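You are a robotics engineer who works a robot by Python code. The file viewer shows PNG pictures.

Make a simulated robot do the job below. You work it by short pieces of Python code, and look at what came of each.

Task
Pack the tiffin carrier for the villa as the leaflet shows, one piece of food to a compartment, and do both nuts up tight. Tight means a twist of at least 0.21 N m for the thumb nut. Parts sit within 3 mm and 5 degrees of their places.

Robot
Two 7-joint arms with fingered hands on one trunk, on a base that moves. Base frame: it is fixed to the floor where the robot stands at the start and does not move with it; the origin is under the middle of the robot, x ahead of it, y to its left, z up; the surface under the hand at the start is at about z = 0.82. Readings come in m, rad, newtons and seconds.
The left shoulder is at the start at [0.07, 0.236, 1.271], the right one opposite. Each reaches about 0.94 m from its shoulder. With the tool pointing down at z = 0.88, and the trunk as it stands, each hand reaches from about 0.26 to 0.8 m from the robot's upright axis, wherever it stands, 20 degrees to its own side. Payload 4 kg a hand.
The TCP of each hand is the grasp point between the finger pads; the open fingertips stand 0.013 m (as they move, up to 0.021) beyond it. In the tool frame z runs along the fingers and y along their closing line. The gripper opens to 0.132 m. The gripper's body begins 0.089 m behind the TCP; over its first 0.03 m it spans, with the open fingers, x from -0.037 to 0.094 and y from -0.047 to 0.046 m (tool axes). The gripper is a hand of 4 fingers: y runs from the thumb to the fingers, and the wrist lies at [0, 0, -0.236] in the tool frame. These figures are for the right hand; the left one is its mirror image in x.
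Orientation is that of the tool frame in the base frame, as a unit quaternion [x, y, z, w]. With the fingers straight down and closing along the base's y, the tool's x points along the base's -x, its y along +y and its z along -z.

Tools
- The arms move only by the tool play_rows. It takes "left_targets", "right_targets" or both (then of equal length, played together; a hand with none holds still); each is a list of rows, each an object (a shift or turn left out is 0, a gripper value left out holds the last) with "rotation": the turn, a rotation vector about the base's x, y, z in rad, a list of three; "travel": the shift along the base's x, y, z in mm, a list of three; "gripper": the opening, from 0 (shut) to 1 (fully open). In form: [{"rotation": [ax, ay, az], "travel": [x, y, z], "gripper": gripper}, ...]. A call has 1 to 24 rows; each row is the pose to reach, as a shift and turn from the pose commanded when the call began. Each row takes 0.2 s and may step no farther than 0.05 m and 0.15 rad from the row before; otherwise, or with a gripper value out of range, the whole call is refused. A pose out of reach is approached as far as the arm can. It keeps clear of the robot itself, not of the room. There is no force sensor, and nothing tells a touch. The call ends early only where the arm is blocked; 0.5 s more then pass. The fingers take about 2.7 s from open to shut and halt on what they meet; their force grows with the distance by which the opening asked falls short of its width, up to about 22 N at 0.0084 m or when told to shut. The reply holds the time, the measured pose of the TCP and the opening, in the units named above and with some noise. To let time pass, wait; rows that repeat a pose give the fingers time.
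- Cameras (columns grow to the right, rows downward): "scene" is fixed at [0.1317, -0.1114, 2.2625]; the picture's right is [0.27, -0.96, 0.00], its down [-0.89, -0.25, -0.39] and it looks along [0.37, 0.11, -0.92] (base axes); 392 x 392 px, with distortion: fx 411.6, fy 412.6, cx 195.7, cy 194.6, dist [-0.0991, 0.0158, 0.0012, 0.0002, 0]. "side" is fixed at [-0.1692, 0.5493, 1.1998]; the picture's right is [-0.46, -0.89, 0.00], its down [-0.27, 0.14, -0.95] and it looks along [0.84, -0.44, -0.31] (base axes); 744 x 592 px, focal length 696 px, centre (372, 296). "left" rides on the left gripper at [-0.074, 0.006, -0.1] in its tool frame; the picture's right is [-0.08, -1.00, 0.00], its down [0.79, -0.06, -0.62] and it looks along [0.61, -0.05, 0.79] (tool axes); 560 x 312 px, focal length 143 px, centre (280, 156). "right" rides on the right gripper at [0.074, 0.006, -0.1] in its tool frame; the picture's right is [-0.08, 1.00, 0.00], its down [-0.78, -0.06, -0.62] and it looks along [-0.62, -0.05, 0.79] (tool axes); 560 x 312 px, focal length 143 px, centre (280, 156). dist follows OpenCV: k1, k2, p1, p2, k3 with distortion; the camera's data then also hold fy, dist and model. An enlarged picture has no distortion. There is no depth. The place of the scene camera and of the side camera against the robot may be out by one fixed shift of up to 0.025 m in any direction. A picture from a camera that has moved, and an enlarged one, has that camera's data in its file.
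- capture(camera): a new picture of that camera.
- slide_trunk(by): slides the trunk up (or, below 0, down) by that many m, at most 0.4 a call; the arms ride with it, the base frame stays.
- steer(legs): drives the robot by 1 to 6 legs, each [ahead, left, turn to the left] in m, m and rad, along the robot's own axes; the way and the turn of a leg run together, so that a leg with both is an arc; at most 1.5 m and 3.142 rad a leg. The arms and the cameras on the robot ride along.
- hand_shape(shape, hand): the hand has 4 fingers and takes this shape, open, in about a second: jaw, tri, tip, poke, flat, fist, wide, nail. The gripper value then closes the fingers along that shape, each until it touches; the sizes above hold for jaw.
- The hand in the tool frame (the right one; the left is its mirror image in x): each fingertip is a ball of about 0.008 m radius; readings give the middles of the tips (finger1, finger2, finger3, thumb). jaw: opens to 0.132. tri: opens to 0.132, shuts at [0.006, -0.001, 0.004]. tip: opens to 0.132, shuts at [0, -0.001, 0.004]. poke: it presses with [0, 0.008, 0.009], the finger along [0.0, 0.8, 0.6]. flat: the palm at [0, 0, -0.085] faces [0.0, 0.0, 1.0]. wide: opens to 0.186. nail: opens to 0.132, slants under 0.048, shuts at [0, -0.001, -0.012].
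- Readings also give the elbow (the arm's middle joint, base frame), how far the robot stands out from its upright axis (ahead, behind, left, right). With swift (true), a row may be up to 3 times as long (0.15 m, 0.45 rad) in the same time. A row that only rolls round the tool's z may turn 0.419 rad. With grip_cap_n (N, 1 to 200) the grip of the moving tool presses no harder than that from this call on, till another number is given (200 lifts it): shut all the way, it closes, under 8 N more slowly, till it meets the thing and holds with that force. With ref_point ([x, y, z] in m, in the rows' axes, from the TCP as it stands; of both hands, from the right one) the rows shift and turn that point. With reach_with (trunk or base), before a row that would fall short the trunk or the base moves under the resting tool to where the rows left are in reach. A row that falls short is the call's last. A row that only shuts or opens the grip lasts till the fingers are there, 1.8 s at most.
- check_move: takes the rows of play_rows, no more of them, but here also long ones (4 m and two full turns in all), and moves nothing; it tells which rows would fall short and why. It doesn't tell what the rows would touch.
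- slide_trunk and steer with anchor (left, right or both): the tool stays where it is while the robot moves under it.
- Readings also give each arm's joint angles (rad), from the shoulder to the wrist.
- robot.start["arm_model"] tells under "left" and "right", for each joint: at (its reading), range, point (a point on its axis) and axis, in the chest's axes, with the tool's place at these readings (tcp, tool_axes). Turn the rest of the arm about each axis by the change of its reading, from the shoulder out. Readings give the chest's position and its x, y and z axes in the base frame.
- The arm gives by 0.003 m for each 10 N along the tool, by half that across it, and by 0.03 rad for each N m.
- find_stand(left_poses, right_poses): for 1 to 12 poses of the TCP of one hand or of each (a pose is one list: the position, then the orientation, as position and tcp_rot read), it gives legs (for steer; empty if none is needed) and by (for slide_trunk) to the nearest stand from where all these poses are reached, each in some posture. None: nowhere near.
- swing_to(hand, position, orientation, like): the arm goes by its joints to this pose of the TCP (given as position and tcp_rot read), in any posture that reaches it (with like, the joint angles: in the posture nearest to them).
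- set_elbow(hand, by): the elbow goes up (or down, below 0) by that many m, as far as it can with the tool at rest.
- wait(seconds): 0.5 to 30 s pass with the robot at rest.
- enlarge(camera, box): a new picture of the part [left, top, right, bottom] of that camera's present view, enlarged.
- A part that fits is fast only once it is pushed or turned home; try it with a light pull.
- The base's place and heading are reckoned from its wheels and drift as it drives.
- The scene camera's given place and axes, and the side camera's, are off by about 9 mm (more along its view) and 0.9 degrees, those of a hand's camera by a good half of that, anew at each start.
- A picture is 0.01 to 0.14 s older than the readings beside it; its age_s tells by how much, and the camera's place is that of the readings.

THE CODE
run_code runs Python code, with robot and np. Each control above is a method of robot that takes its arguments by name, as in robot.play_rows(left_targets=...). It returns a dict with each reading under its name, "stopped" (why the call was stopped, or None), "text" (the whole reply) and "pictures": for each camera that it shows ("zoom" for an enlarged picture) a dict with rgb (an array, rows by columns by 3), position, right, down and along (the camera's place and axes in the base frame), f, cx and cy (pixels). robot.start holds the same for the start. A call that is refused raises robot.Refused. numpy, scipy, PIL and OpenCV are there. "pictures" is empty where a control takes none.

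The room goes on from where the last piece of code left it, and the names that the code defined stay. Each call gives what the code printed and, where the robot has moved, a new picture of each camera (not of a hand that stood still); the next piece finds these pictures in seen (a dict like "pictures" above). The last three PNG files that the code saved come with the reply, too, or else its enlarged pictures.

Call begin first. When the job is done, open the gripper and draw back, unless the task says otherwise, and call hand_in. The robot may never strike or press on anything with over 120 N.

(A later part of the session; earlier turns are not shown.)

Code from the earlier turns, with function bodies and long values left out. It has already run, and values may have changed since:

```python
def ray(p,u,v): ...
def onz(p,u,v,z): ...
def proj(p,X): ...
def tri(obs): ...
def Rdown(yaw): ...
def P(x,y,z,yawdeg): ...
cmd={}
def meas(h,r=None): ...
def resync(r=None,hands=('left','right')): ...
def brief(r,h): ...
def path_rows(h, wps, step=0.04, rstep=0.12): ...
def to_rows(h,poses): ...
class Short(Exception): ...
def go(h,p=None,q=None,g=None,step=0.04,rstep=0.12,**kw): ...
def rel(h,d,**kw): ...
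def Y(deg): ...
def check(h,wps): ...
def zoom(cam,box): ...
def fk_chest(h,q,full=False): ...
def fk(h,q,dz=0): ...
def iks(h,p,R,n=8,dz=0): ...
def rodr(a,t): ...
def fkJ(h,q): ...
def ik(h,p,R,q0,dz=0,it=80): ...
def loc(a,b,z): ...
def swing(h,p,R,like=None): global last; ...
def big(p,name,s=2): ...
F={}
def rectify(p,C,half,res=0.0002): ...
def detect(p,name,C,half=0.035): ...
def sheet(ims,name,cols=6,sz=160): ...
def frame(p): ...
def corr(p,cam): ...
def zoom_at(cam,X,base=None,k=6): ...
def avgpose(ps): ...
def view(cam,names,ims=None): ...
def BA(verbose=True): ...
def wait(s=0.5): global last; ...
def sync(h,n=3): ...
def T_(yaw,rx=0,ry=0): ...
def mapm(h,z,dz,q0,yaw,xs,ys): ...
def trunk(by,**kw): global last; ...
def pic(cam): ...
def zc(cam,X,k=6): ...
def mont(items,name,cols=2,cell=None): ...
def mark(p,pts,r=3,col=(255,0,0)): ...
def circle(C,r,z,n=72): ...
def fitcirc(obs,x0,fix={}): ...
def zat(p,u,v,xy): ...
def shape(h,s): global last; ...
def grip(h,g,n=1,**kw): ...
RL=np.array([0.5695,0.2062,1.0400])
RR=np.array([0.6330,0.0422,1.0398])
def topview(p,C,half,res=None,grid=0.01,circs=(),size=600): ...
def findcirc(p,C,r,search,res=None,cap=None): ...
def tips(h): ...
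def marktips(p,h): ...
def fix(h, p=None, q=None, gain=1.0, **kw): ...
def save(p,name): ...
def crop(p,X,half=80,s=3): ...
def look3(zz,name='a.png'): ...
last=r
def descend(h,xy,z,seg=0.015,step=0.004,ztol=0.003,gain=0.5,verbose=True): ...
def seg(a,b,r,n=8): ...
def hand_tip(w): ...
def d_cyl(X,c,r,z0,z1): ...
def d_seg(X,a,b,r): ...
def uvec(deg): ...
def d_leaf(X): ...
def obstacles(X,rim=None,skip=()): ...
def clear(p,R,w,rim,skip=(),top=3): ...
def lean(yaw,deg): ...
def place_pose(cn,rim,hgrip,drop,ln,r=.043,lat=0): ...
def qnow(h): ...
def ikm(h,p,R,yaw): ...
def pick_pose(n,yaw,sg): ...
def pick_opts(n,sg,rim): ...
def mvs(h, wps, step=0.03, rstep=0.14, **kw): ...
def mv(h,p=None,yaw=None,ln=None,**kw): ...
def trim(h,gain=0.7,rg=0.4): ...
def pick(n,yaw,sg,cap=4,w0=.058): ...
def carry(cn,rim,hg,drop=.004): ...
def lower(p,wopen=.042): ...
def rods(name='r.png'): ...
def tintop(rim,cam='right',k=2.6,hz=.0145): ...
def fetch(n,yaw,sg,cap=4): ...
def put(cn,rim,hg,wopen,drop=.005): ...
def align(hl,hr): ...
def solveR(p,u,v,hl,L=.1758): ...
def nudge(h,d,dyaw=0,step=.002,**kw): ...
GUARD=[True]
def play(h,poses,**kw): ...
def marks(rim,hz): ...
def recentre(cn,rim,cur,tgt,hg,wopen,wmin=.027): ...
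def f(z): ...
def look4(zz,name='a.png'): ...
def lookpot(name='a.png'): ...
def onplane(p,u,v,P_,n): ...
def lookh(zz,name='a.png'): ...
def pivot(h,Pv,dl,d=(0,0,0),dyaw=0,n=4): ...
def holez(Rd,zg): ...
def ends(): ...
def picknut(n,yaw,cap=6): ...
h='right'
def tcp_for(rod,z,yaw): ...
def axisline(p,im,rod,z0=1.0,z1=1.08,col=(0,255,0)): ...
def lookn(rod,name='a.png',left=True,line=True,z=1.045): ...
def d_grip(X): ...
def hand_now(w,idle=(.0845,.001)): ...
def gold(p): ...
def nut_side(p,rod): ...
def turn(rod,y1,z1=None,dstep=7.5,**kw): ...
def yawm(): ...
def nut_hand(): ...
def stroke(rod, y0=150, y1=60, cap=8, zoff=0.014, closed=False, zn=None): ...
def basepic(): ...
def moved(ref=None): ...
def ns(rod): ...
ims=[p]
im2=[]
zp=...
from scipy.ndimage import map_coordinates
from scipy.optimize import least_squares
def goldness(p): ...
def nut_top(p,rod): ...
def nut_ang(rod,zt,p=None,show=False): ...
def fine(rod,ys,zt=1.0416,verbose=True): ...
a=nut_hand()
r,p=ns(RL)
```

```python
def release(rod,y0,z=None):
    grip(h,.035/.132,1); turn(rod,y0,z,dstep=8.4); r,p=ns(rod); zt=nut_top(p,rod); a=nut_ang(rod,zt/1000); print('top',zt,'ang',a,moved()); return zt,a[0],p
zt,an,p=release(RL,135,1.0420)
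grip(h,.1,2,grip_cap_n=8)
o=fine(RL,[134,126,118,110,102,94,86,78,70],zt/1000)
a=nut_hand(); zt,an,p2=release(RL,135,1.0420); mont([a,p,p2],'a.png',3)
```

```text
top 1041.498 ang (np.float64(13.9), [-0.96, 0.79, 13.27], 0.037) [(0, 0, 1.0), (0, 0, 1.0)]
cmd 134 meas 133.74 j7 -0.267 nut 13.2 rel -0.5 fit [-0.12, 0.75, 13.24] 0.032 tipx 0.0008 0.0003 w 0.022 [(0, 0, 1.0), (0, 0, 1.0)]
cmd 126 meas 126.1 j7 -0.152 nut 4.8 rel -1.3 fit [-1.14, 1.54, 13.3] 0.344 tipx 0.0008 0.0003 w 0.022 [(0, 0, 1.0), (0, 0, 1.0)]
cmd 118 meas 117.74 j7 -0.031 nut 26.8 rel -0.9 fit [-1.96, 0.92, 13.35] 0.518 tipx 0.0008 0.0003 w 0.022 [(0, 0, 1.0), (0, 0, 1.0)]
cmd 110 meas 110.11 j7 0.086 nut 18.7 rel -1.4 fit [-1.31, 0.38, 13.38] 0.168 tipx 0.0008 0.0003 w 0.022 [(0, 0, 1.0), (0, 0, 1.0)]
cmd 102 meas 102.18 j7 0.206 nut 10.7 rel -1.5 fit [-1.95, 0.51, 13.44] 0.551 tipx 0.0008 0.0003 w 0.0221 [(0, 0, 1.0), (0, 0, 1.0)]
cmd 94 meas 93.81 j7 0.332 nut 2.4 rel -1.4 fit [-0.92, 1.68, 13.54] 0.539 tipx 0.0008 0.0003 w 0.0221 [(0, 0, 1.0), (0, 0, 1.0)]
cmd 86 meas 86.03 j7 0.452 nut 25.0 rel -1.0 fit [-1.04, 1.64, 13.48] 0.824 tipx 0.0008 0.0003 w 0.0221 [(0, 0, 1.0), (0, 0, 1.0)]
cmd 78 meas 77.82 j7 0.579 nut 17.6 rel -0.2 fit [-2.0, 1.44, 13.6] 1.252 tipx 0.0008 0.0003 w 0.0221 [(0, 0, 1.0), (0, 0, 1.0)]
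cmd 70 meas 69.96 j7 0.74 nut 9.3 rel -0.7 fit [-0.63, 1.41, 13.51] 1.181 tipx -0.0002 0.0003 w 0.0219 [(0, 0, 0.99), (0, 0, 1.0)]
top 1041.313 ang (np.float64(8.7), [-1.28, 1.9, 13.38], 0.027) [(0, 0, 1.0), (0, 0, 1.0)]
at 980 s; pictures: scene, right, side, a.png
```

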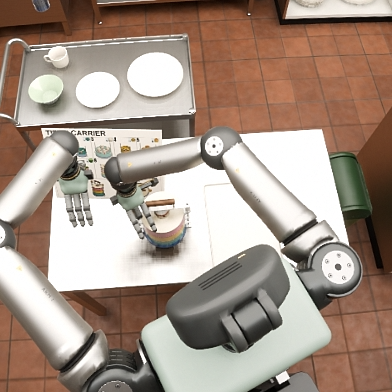

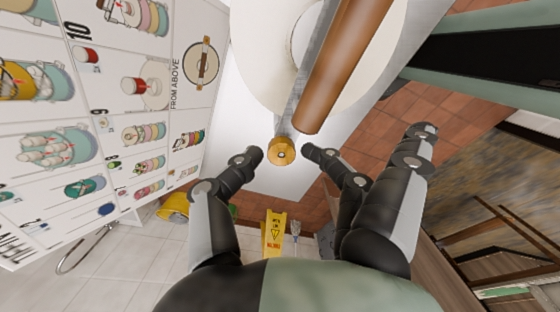

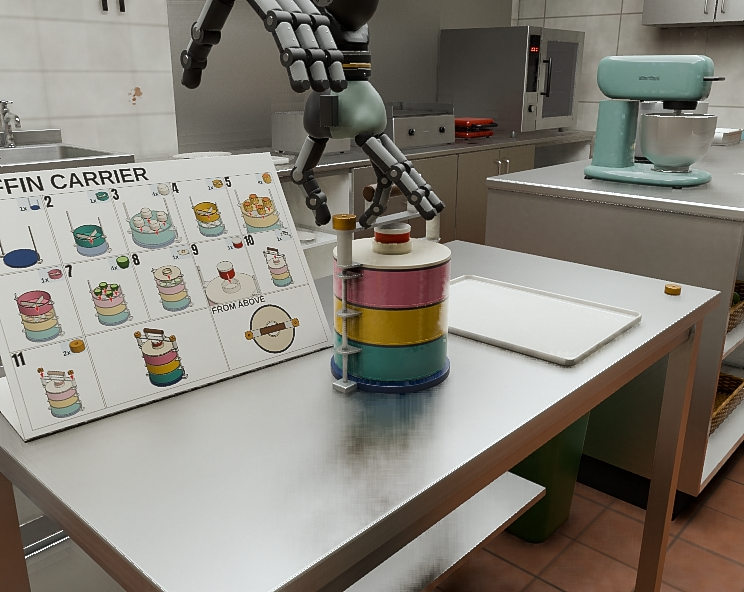

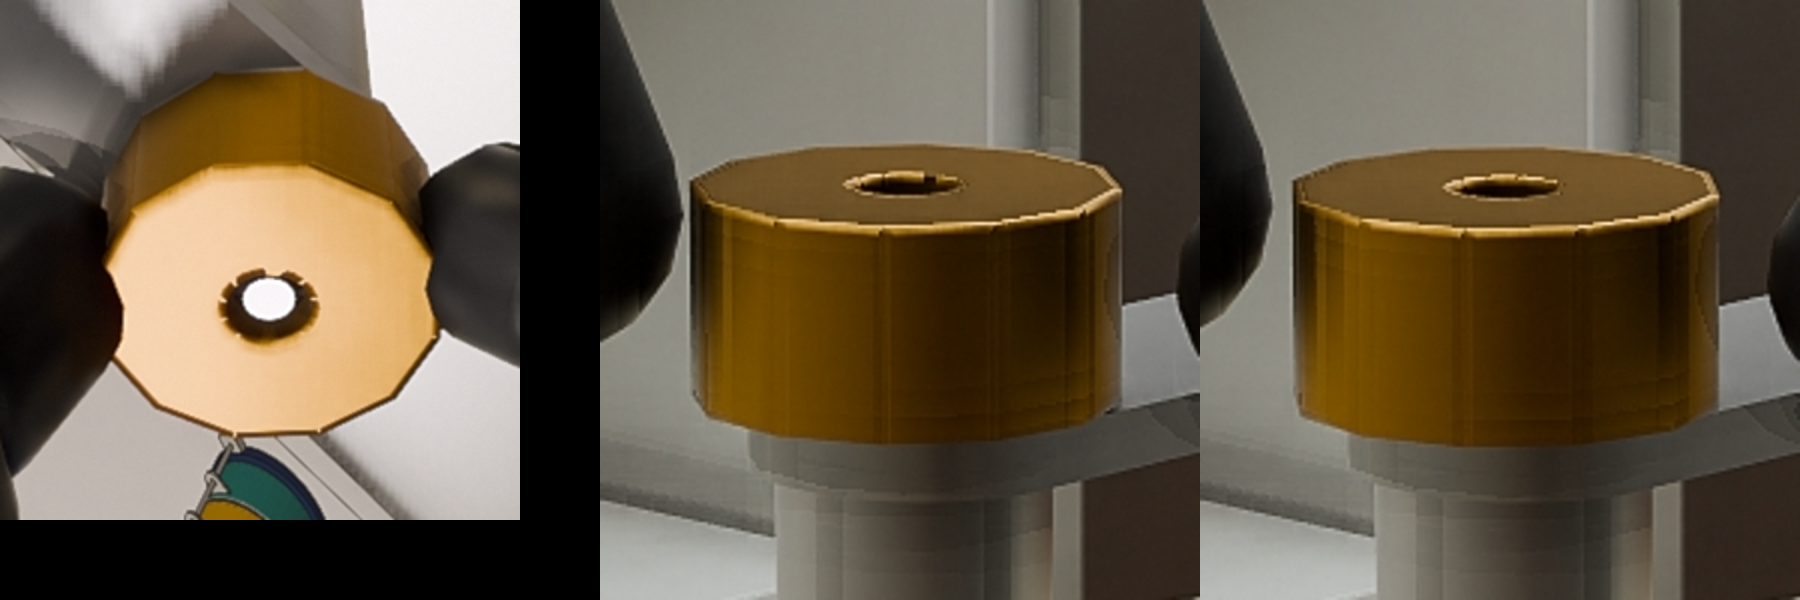

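```python
turn(RL,129.5); grip(h,.1,2,grip_cap_n=8)
o=fine(RL,[128,120,112,104,96,88,80,72],zt/1000)
a=nut_hand(); zt,an,p2=release(RL,135,1.0420); mont([a,p2],'a.png',3)
```

```text
cmd 128 meas 127.9 j7 -0.168 nut 8.6 rel 0.7 fit [-1.34, 0.67, 13.38] 0.542 tipx 0.0 0.001 w 0.023 [(0, 0, 1.0), (0, 0, 1.0)]
cmd 120 meas 119.74 j7 -0.047 nut 1.1 rel 1.4 fit [-2.13, 1.32, 13.36] 0.477 tipx 0.0 0.001 w 0.022 [(0, 0, 1.0), (0, 0, 1.0)]
cmd 112 meas 111.76 j7 0.072 nut 22.8 rel 1.0 fit [-1.05, 0.46, 13.39] 0.128 tipx 0.0 0.001 w 0.0219 [(0, 0, 1.0), (0, 0, 1.0)]
cmd 104 meas 104.22 j7 0.185 nut 15.5 rel 1.3 fit [-1.41, -0.01, 13.32] 0.021 tipx 0.0 0.001 w 0.0216 [(0, 0, 1.0), (0, 0, 1.0)]
cmd 96 meas 95.84 j7 0.316 nut 7.5 rel 1.7 fit [-2.69, 0.46, 13.47] 0.692 tipx 0.0 0.001 w 0.0216 [(0, 0, 1.0), (0, 0, 1.0)]
cmd 88 meas 88.22 j7 0.429 nut 0.1 rel 1.9 fit [-0.95, 2.05, 13.53] 0.676 tipx 0.0 0.001 w 0.0216 [(0, 0, 1.0), (0, 0, 1.0)]
cmd 80 meas 80.18 j7 0.578 nut 22.6 rel 2.4 fit [0.1, 0.68, 13.45] 0.488 tipx 0.0 0.001 w 0.0218 [(0, 0, 1.0), (0, 0, 1.0)]
cmd 72 meas 72.02 j7 0.707 nut 16.4 rel 4.4 fit [-0.91, 2.03, 13.52] 1.287 tipx 0.0 0.001 w 0.0218 [(0, 0, 1.0), (0, 0, 1.0)]
top 1041.165 ang (np.float64(16.6), [-1.82, 1.35, 13.37], 0.027) [(0, 0, 1.0), (0, 0, 1.0)]
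at 994 s; pictures: scene, side, a.png
```

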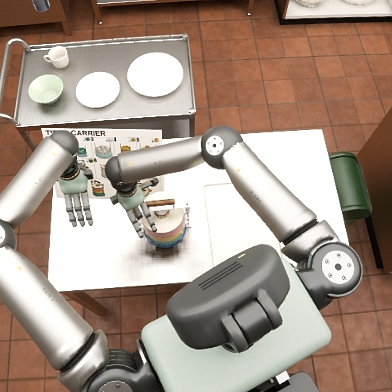

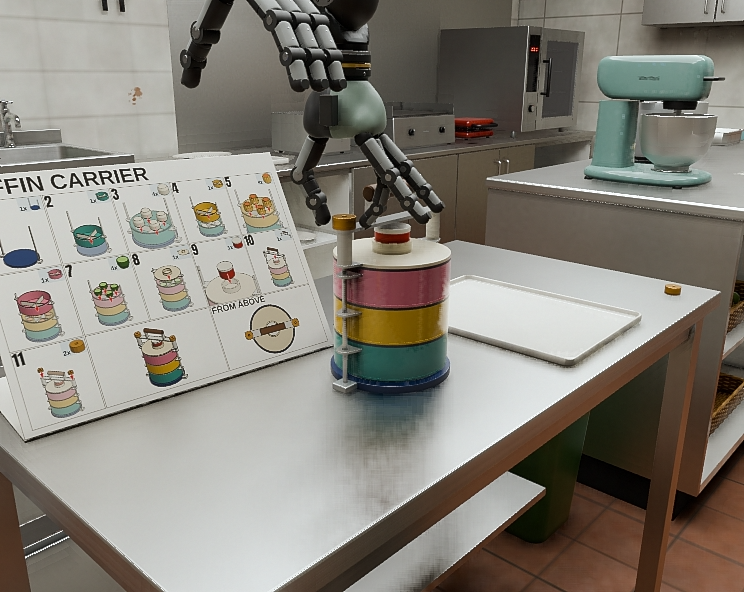

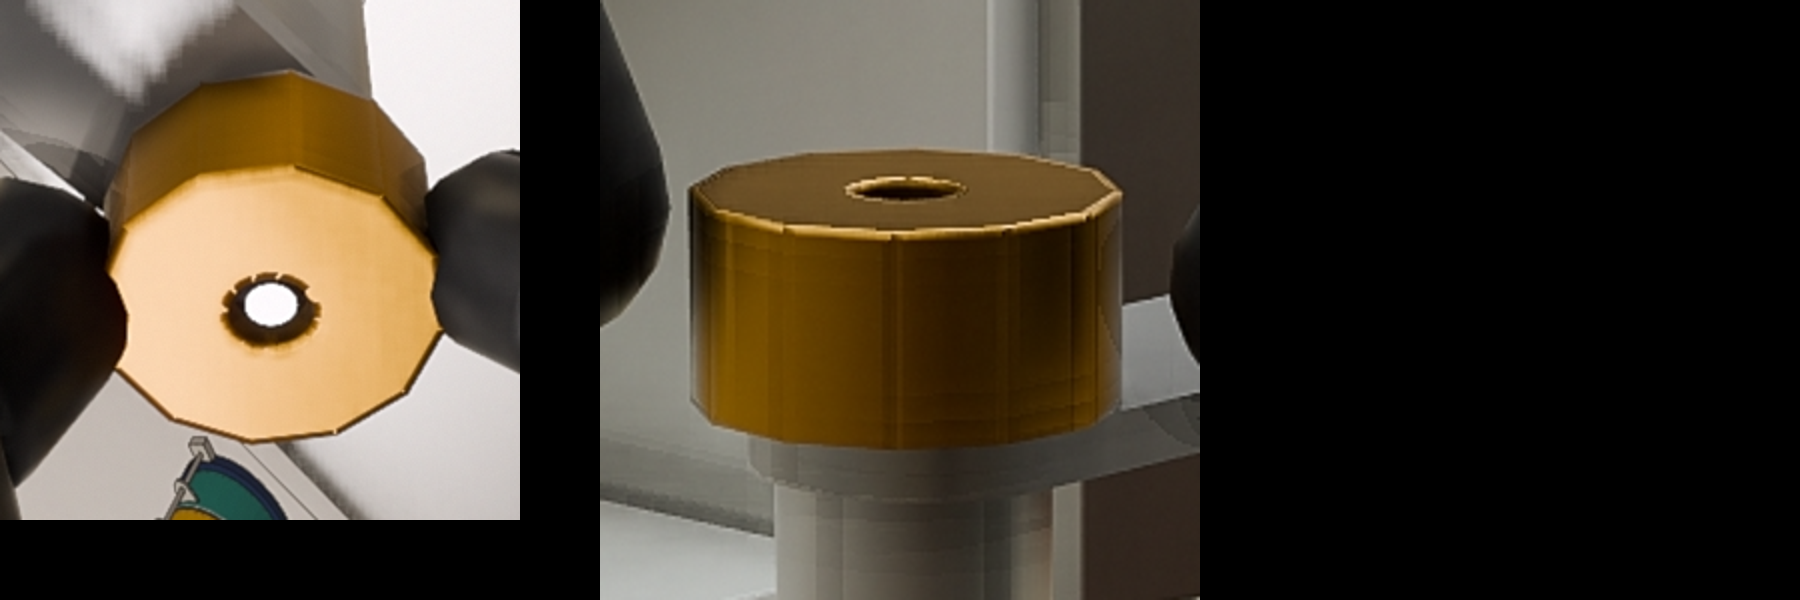

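```python
turn(RL,137.5); grip(h,.1,2,grip_cap_n=8)
o=fine(RL,[136,132,128,124,120,116,112,108,104],zt/1000)
a=nut_hand(); zt,an,p2=release(RL,135,1.0420); mont([a,p2],'a.png',2)
```

```text
cmd 136 meas 135.8 j7 -0.281 nut 15.9 rel 0.1 fit [-1.1, 0.24, 13.34] 0.031 tipx 0.0003 0.0 w 0.0225 [(0, 0, 1.0), (0, 0, 1.0)]
cmd 132 meas 132.1 j7 -0.223 nut 11.8 rel -0.3 fit [-1.38, 1.82, 13.3] 0.026 tipx 0.0003 0.0 w 0.0223 [(0, 0, 1.0), (0, 0, 1.0)]
cmd 128 meas 128.15 j7 -0.169 nut 8.6 rel 0.4 fit [-1.12, 0.11, 13.24] 0.027 tipx 0.0003 0.0004 w 0.022 [(0, 0, 1.0), (0, 0, 1.0)]
cmd 124 meas 124.05 j7 -0.11 nut 4.7 rel 0.6 fit [-1.07, 1.16, 13.52] 0.024 tipx 0.0003 0.0004 w 0.0224 [(0, 0, 0.99), (0, 0, 1.0)]
cmd 120 meas 119.84 j7 -0.047 nut 0.8 rel 1.0 fit [-0.2, 0.09, 13.37] 0.022 tipx 0.0 0.0004 w 0.0223 [(0, 0, 0.99), (0, 0, 1.0)]
cmd 116 meas 116.09 j7 0.01 nut 26.8 rel 0.7 fit [-0.5, 0.47, 13.29] 0.026 tipx 0.0 0.0004 w 0.0224 [(0, 0, 0.99), (0, 0, 1.0)]
cmd 112 meas 111.76 j7 0.073 nut 22.6 rel 0.8 fit [-0.44, 0.42, 13.44] 0.021 tipx 0.0001 0.0004 w 0.0224 [(0, 0, 0.99), (0, 0, 1.0)]
cmd 108 meas 107.98 j7 0.131 nut 19.0 rel 1.0 fit [-1.61, 1.48, 13.53] 0.025 tipx 0.0006 0.0004 w 0.0224 [(0, 0, 0.99), (0, 0, 1.0)]
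cmd 104 meas 104.22 j7 0.185 nut 15.2 rel 1.0 fit [-1.01, 0.2, 13.36] 0.024 tipx 0.0006 0.0004 w 0.0224 [(0, 0, 0.99), (0, 0, 1.0)]
top 1041.095 ang (np.float64(15.7), [-1.93, 0.93, 13.35], 0.027) [(0, 0, 0.99), (0, 0, 1.0)]
at 1004 s; pictures: scene, side, a.png
```

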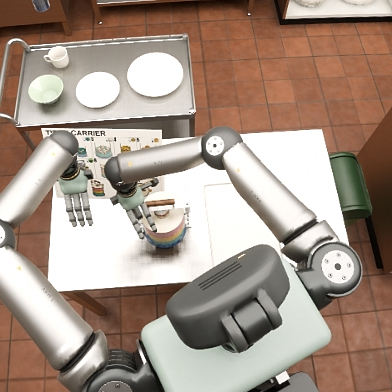

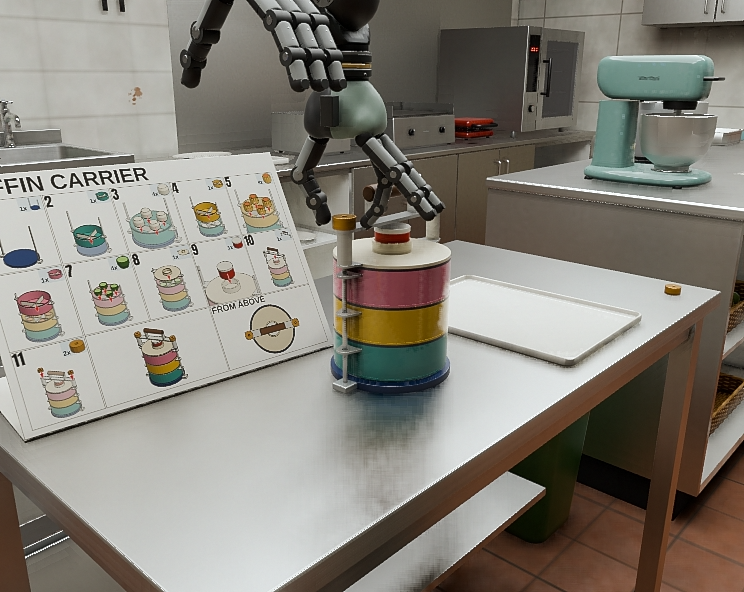

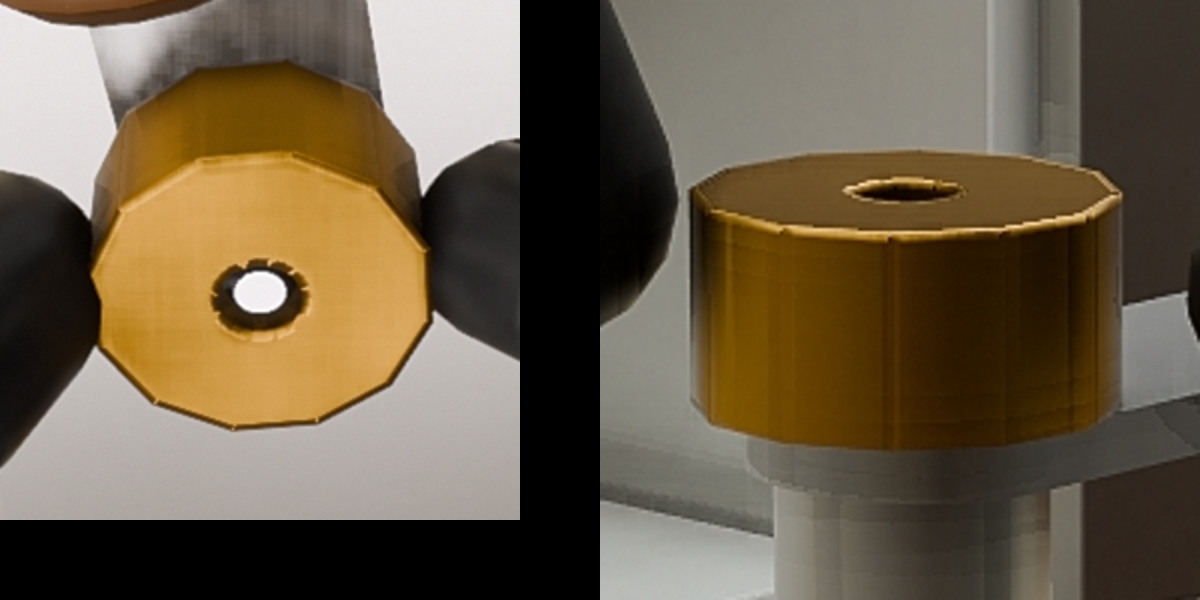

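```python
def fine(rod,ys,zt=1.0416,maxlag=8):
    out=[]; rel0=None; prev=None; tot=0
    for y in ys:
        turn(rod,y); a=nut_ang(rod,zt); ym=yawm(); ft=last['right_fingertips']; rl=(a[0]-ym+15)%30-15
        if prev is not None: tot+=(rl-prev+15)%30-15
        prev=rl; mvd=moved(); out.append((y,ym,a[0]))
        print('cmd',y,'dyaw',round(ym-y,2),'nut',a[0],'lag',round(tot,1),'fit',a[2],'tipx',ft[1][0],ft[3][0],'w',last['right_grip_width'],mvd)
        if tot>maxlag or max(abs(mvd[0][0]),abs(mvd[1][0]),abs(mvd[0][1]),abs(mvd[1][1]))>3: break
    return out
for k in range(2):
    y0=120+an+1 if an>10 else 150+an+1
    turn(RL,y0); grip(h,.1,2,grip_cap_n=8)
    ys=list(np.round(np.arange(y0-1,74,-6),1)); o=fine(RL,ys,zt/1000)
    a=nut_hand(); zt,an,p2=release(RL,135,1.0420)
    if len(o)<len(ys): break
mont([a,p2],'a.png',2)
```

```text
cmd 135.7 dyaw -0.11 nut 15.8 lag 0 fit 0.152 tipx -0.0005 0.0003 w 0.0213 [(0, 0, 0.99), (0, 0, 1.0)]
cmd 129.7 dyaw -0.01 nut 11.1 lag 1.2 fit 0.574 tipx -0.0005 0.0003 w 0.0213 [(0, 0, 0.99), (0, 0, 1.0)]
cmd 123.7 dyaw -0.16 nut 5.2 lag 1.5 fit 0.524 tipx -0.0005 -0.0007 w 0.0212 [(0, 0, 0.99), (0, 0, 1.0)]
cmd 117.7 dyaw -0.22 nut 29.1 lag 1.4 fit 0.022 tipx -0.0005 0.0005 w 0.021 [(0, 0, 0.99), (0, 0, 1.0)]
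cmd 111.7 dyaw -0.19 nut 23.5 lag 1.8 fit 0.332 tipx -0.0005 -0.0002 w 0.0209 [(0, 0, 0.99), (0, 0, 1.0)]
cmd 105.7 dyaw -0.26 nut 17.6 lag 2.0 fit 0.026 tipx -0.0005 -0.0002 w 0.0209 [(0, 0, 0.99), (0, 0, 1.0)]
cmd 99.7 dyaw -0.29 nut 11.7 lag 2.1 fit 0.389 tipx -0.0005 -0.0002 w 0.0208 [(0, 0, 0.99), (0, 0, 1.0)]
cmd 93.7 dyaw -0.21 nut 5.8 lag 2.1 fit 0.409 tipx -0.0005 -0.0002 w 0.0208 [(0, 0, 0.99), (0, 0, 1.0)]
cmd 87.7 dyaw -0.29 nut 0.4 lag 2.8 fit 0.529 tipx -0.0005 -0.0002 w 0.0208 [(0, 0, 0.99), (0, 0, 1.0)]
cmd 81.7 dyaw -0.21 nut 24.6 lag 2.9 fit 0.846 tipx -0.0005 -0.0002 w 0.0208 [(0, 0, 0.99), (0, 0, 1.0)]
cmd 75.7 dyaw -0.08 nut 19.5 lag 3.7 fit 1.398 tipx -0.0005 -0.0002 w 0.0208 [(0, 0, 0.99), (0, 0, 1.0)]
top 1040.941 ang (np.float64(19.8), [-2.02, 1.6, 13.42], 0.027) [(0, 0, 0.99), (0, 0, 1.0)]
cmd 139.8 dyaw 0.07 nut 18.9 lag 0 fit 0.029 tipx -0.0003 0.0006 w 0.0223 [(0, 0, 0.99), (0, 0, 1.0)]
cmd 133.8 dyaw -0.06 nut 14.2 lag 1.4 fit 0.037 tipx -0.0003 0.0006 w 0.0223 [(0, 0, 0.99), (0, 0, 1.0)]
cmd 127.8 dyaw -0.16 nut 8.3 lag 1.6 fit 0.025 tipx -0.0003 0.0006 w 0.0222 [(0, 0, 0.99), (0, 0, 1.0)]
cmd 121.8 dyaw -0.21 nut 2.5 lag 1.9 fit 0.036 tipx -0.0003 0.0006 w 0.0222 [(0, 0, 0.99), (0, 0, 1.0)]
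cmd 115.8 dyaw -0.07 nut 27.3 lag 2.5 fit 0.023 tipx -0.0003 0.0006 w 0.0222 [(0, 0, 0.99), (0, 0, 1.0)]
cmd 109.8 dyaw -0.1 nut 22.0 lag 3.3 fit 0.02 tipx -0.0003 0.0006 w 0.0222 [(0, 0, 0.99), (0, 0, 1.0)]
cmd 103.8 dyaw 0.01 nut 17.1 lag 4.3 fit 0.026 tipx -0.0003 0.0006 w 0.0222 [(0, 0, 0.99), (0, 0, 1.0)]
cmd 97.8 dyaw 0.06 nut 15.2 lag 8.3 fit 0.018 tipx -0.0003 0.0006 w 0.0221 [(0, 0, 0.99), (0, 0, 1.0)]
top 1040.877 ang (np.float64(16.2), [-1.77, 2.02, 13.39], 0.026) [(0, 0, 0.99), (0, 0, 1.0)]
at 1025 s; pictures: scene, side, a.png
```

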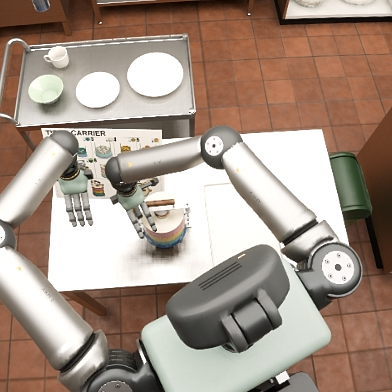

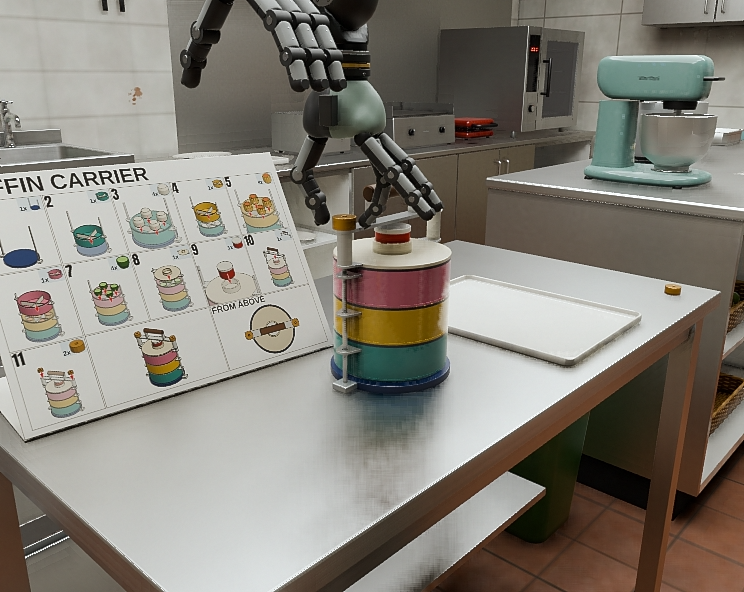

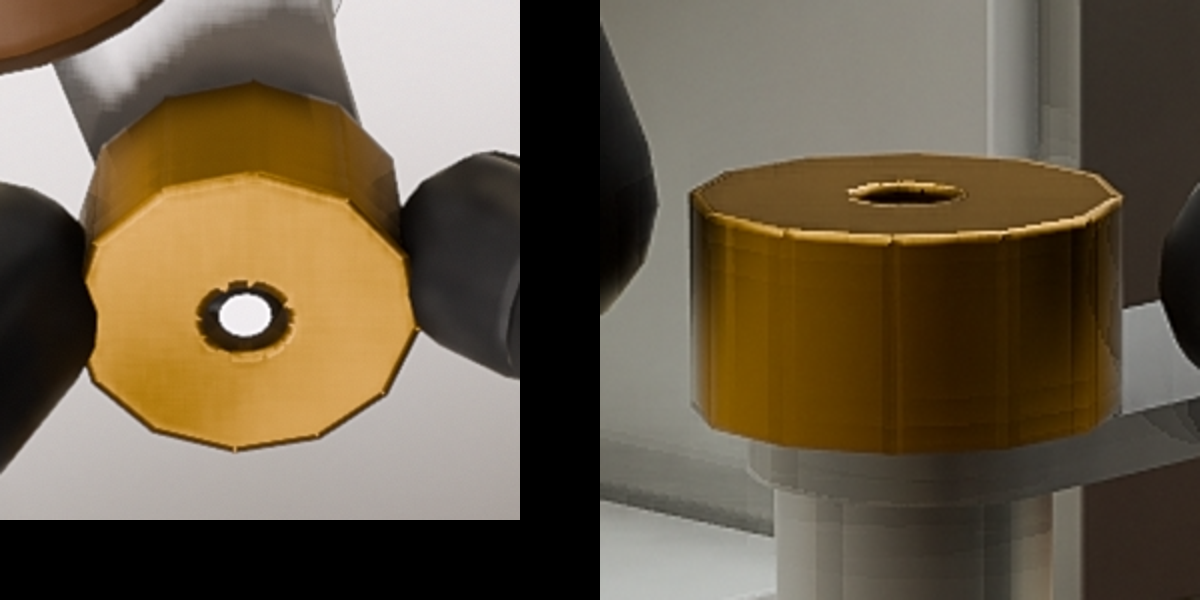

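```python
mv(h,cmd[h][0]+[0,0,.02],step=.005,verbose=False); mv(h,[RL[0],RL[1],1.125],step=.02,verbose=False)
GUARD[0]=True
mvs(h,[([.64,.03,1.125],125,0),([.72,-.06,1.10],110,0),([.75,-.14,1.0],90,0),([.72,-.30,.93],70,0),([.665,-.44,.91],59,0),([F['N2'][0],F['N2'][1],.89],59,0)],step=.03)
wait(.5)
p=zc('right',F['N2'],4); print(nut_ang(F['N2'],.8345,p))
mont([topview(p,F['N2'],.025,circs=[(F['N2'],.0137)]),p],'a.png')
```

```text
t=1036.1 right p=[ 0.6618 -0.4978  0.8902] rpy=[ 0.24 -0.27 58.92] w=0.0335 q=[ 1.203  1.74  -2.314  1.897 -0.473 -0.227 -0.305] stop=None err mm [ 0.4 -0.3  0.2]
(np.float64(19.4), [0.09, 0.96, 13.42], 0.037)
at 1037 s; pictures: scene, right, side, a.png
```

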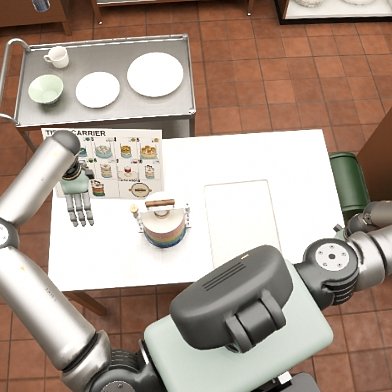

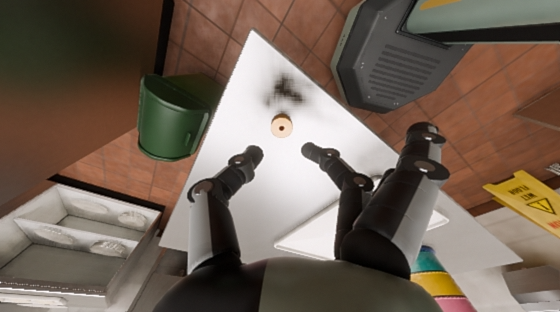

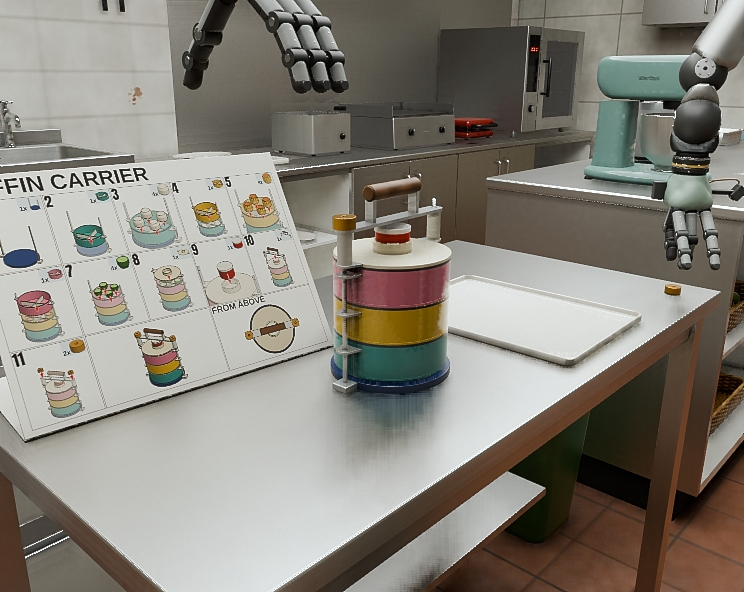

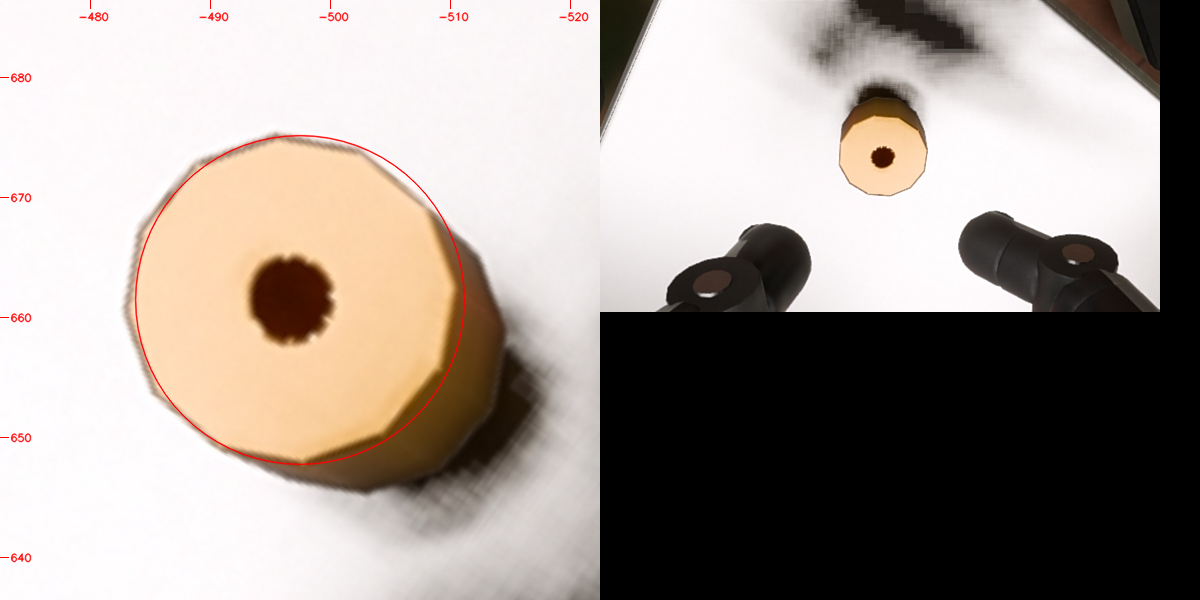

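```python
F['N2']=np.array([.6615,-.4967,.8347])
picknut('N2',49.4)
```

```text
t=1042.4 right p=[ 0.6616 -0.4956  0.8353] rpy=[ 0.31 -0.14 49.44] w=0.0402 q=[ 1.103  1.524 -2.429  1.758 -0.246 -0.201 -0.042] stop=None err mm [1.1 0.3 0.1]
0.0214 [[0.0234, 0.085, -0.0006], [-0.0005, 0.0186, 0.0059], [-0.0227, 0.0852, 0.0008], [-0.0002, -0.0201, 0.0023]]
t=1046.0 right p=[ 0.6606 -0.4961  0.8657] rpy=[ 0.21 -0.1  49.44] w=0.0214 q=[ 1.148  1.648 -2.356  1.841 -0.368 -0.22  -0.101] stop=None err mm [ 0.1 -0.2  0.5]
0.0214 [[0.0238, 0.0781, 0.0024], [-0.0005, 0.0186, 0.0059], [-0.023, 0.0865, 0.0001], [-0.0002, -0.0201, 0.0023]]
at 1046 s; pictures: scene, right, side, a.png, b.png
```

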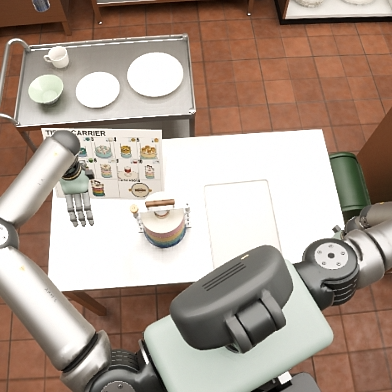

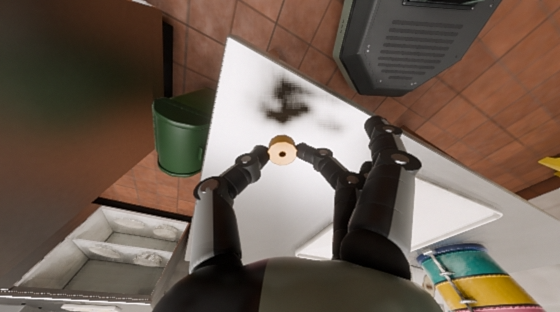

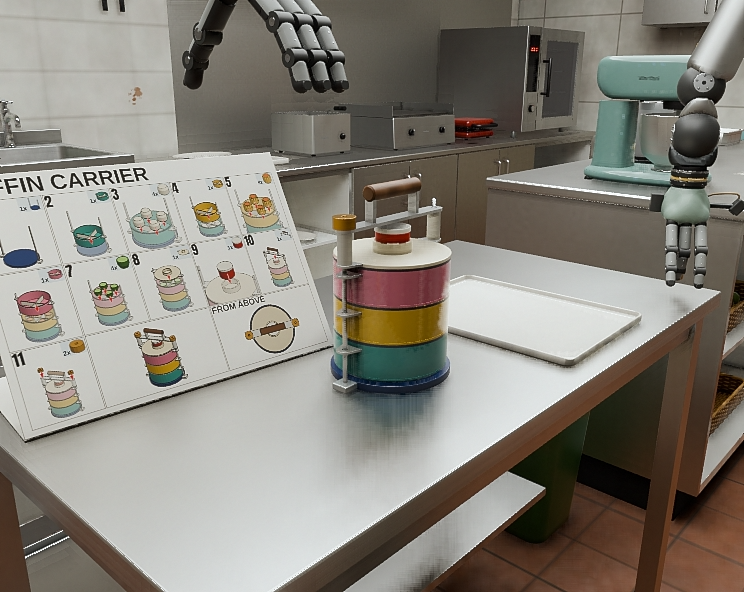

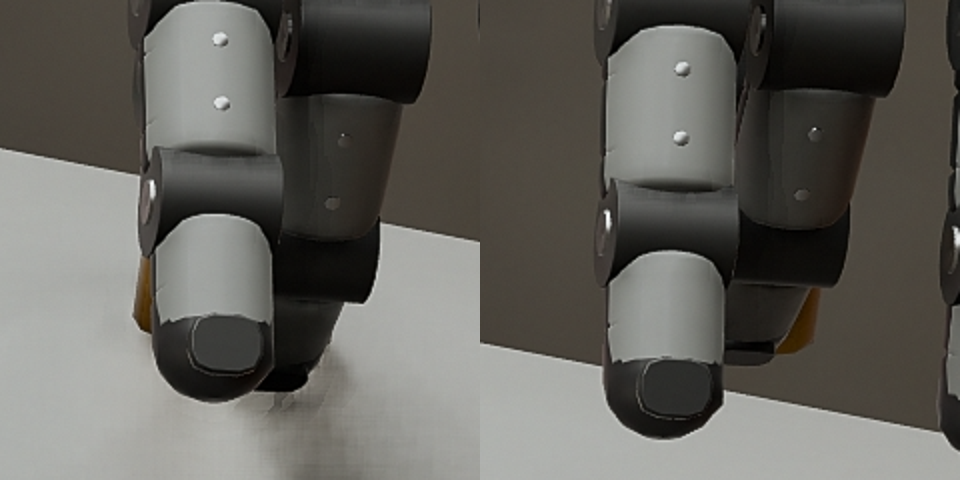

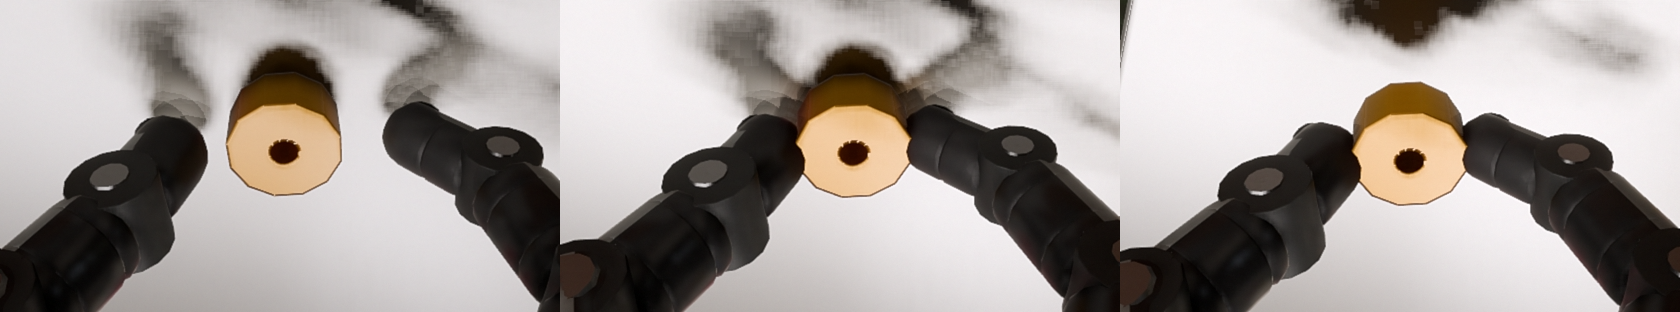

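```python
pl=np.r_[RR[:2]+.15*uvec(111.2)[:2],1.19]
print(pl,ikm('left',pl,Y(111.2),111.2))
mv('left',pl,111.2,0,step=.025)
mvs(h,[([.665,-.45,.91],55,0),([.72,-.30,.93],70,0),([.75,-.14,1.0],90,0),([.72,-.06,1.10],110,0)],step=.025)
NO=np.array([0,-.001,0]); OFF=np.zeros(3)
mvs(h,[([.66,0,1.115],140,0),(tcp_for(RR,1.11,150),150,0),(tcp_for(RR,1.085,150),150,0)],step=.02); wait(.5)
p=meas('right')[0]
mont([crop(zc('side',p-[0,0,.025],4),p-[0,0,.025],200,1), zc('right',p,4), zc('left',RR+[0,0,.02],5)],'b.png',3)
```

```text
[0.5788 0.182  1.19  ] (np.float64(0.38), array([ 2.0217,  0.1051, -2.1317,  1.5147, -1.0842,  0.4762, -0.535 ]))
t=1048.6 left p=[0.5774 0.1817 1.1889] rpy=[  0.41   0.   111.35] w=0.1703 q=[ 1.967  0.143 -2.032  1.513 -1.192  0.419 -0.574] stop=None err mm [-1.4 -0.3 -1.1]
t=1053.9 right p=[ 0.7215 -0.0591  1.1012] rpy=[  0.1   -0.35 109.63] w=0.0209 q=[ 1.768  0.812 -1.997  1.887 -1.255  0.042 -0.127] stop=None err mm [1.5 0.9 1.2]
t=1056.5 right p=[0.6317 0.0422 1.085 ] rpy=[ -0.16  -0.28 149.73] w=0.0209 q=[ 1.728  0.461 -1.981  1.808 -1.203  0.056 -0.552] stop=None err mm [-0.8  0.9  0. ]
at 1057 s; pictures: scene, right, left, side, b.png
```

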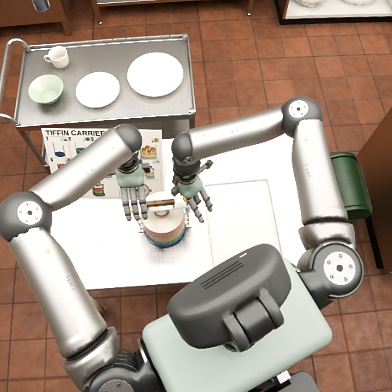

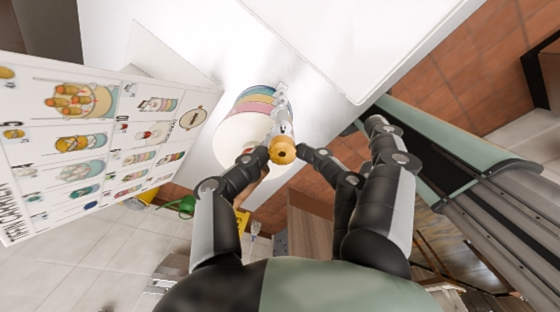

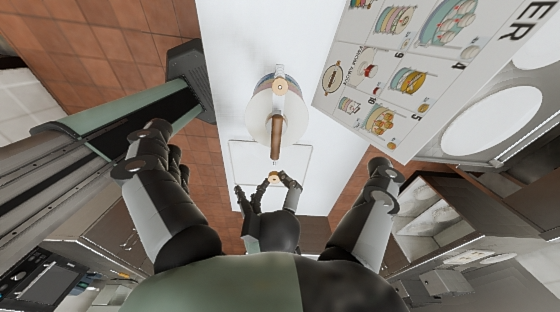

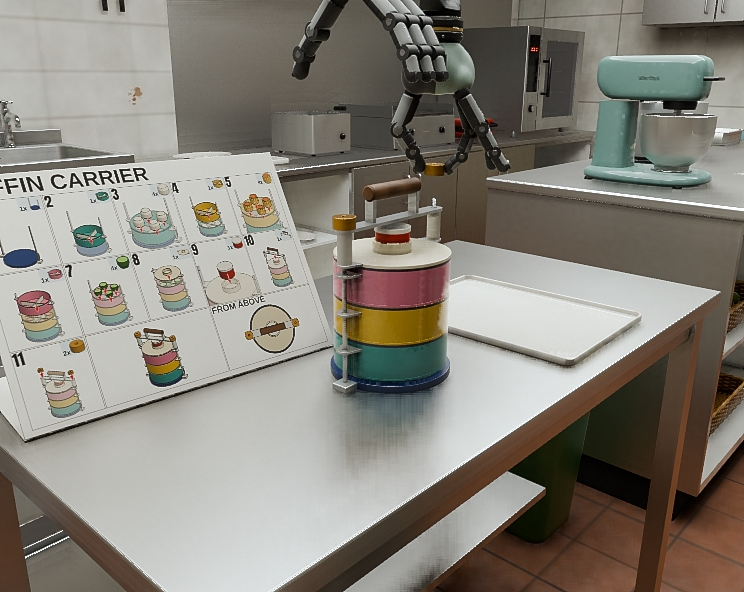

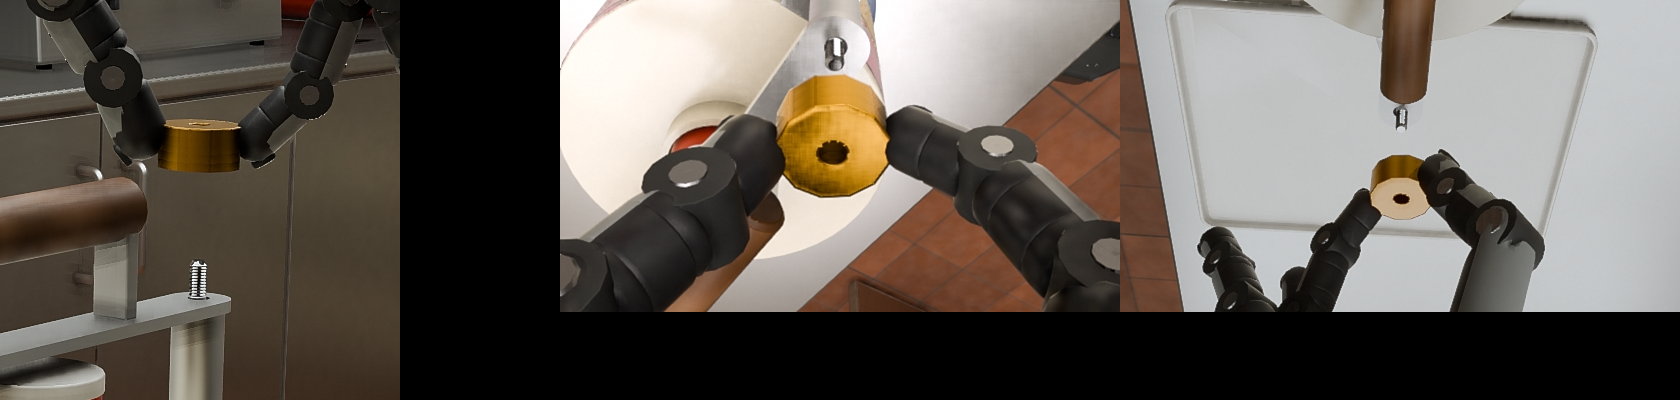

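```python
for z in (1.058,1.042):
    for w in (.0235,.035):
        row=[]
        for y in (175,166,160,150,75,70,65,60,56):
            act,S_=hand_now(w,(.077,.002)); p=tcp_for(RR,z,y)
            row.append((y,round(1000*(d_grip(p+Y(y).apply(act[:,:3]))-act[:,3]).min()),round(1000*(d_grip(p+Y(y).apply(S_[:,:3]))-S_[:,3]).min())))
        print(z,w,row)
GUARD[0]=False
mv(h,tcp_for(RR,1.060,155),155,0,step=.006); wait(.5)
V=lookn(RR); print(nut_side(V[0],RR))
```

```text
1.058 0.0235 [(175, 3, 71), (166, 8, 71), (160, 11, 71), (150, 16, 72), (75, 19, 31), (70, 16, 25), (65, 13, 18), (60, 9, 12), (56, 6, 7)]
1.058 0.035 [(175, 2, 71), (166, 7, 71), (160, 11, 71), (150, 17, 72), (75, 19, 31), (70, 16, 25), (65, 13, 18), (60, 10, 12), (56, 7, 7)]
1.042 0.0235 [(175, -1, 55), (166, 5, 55), (160, 9, 55), (150, 15, 56), (75, 20, 26), (70, 17, 21), (65, 13, 16), (60, 9, 10), (56, 7, 5)]
1.042 0.035 [(175, -1, 55), (166, 5, 55), (160, 9, 55), (150, 16, 56), (75, 21, 26), (70, 17, 21), (65, 14, 16), (60, 10, 10), (56, 7, 5)]
t=1058.4 right p=[0.6326 0.0427 1.0596] rpy=[ -0.06  -0.25 154.93] w=0.0209 q=[ 1.689  0.447 -2.012  1.778 -1.164  0.023 -0.656] stop=None err mm [ 0.   1.4 -0.4]
{'z': np.float64(1046.53), 'x': np.float64(-0.37), 'w': np.float64(27.0)}
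at 1059 s; pictures: scene, right, side, a.png
```

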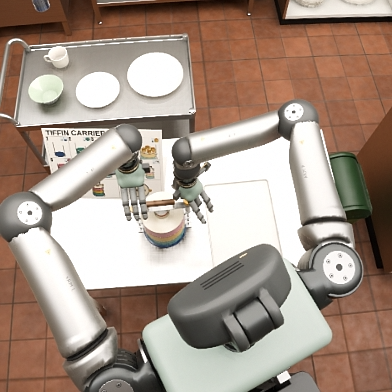

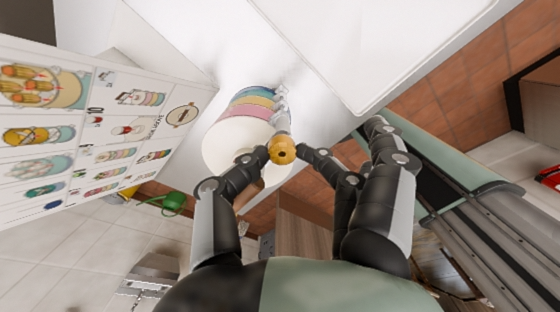

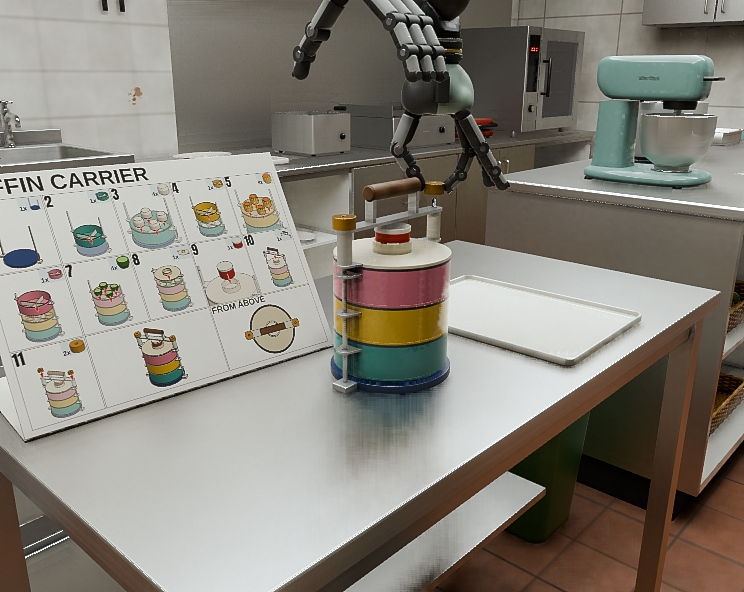

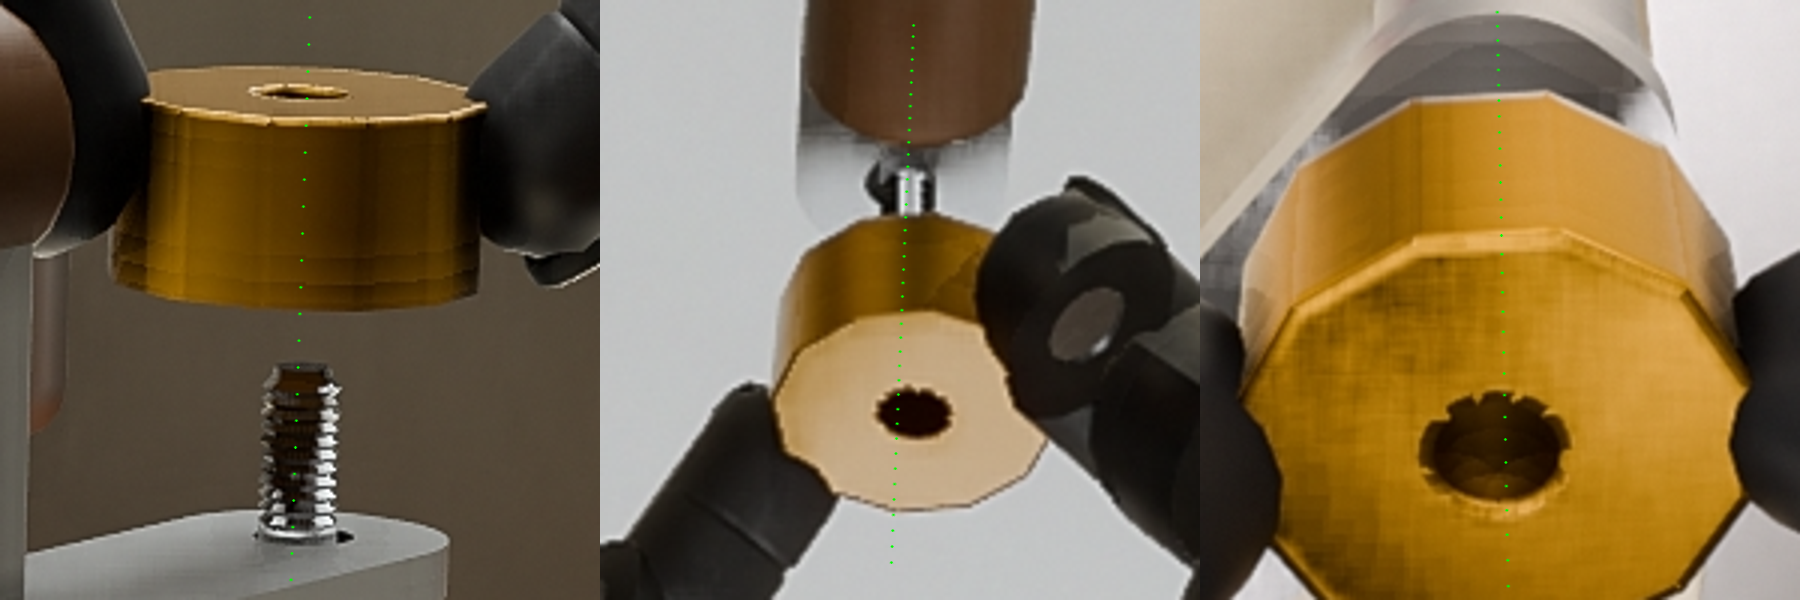

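```python
def ns(rod,z=1.04):
    X=np.r_[rod[:2],z]; p=crop(zc('side',X),X,100,3); r=nut_side(p,rod)
    return (None if r is None else {k:float(v) for k,v in r.items()}),p
nudge(h,[-.5,-.4,-3],verbose=False); r,p=ns(RR); print(cmd[h][0],meas(h)[0],r)
nudge(h,[0,0,-1],verbose=False); r,p=ns(RR); print(cmd[h][0],meas(h)[0],r)
nudge(h,[0,0,-1],verbose=False); r,p=ns(RR); print(cmd[h][0],meas(h)[0],r)
V=lookn(RR)
```

```text
[0.6321 0.0409 1.057 ] [0.6334 0.0427 1.0589] {'z': 1043.33, 'x': 0.62, 'w': 27.0}
[0.6321 0.0409 1.056 ] [0.6325 0.0415 1.0569] {'z': 1042.0, 'x': 1.18, 'w': 27.0}
[0.6321 0.0409 1.055 ] [0.6339 0.0414 1.0557] {'z': 1041.42, 'x': 0.51, 'w': 26.9}
at 1061 s; pictures: scene, right, side, a.png
```

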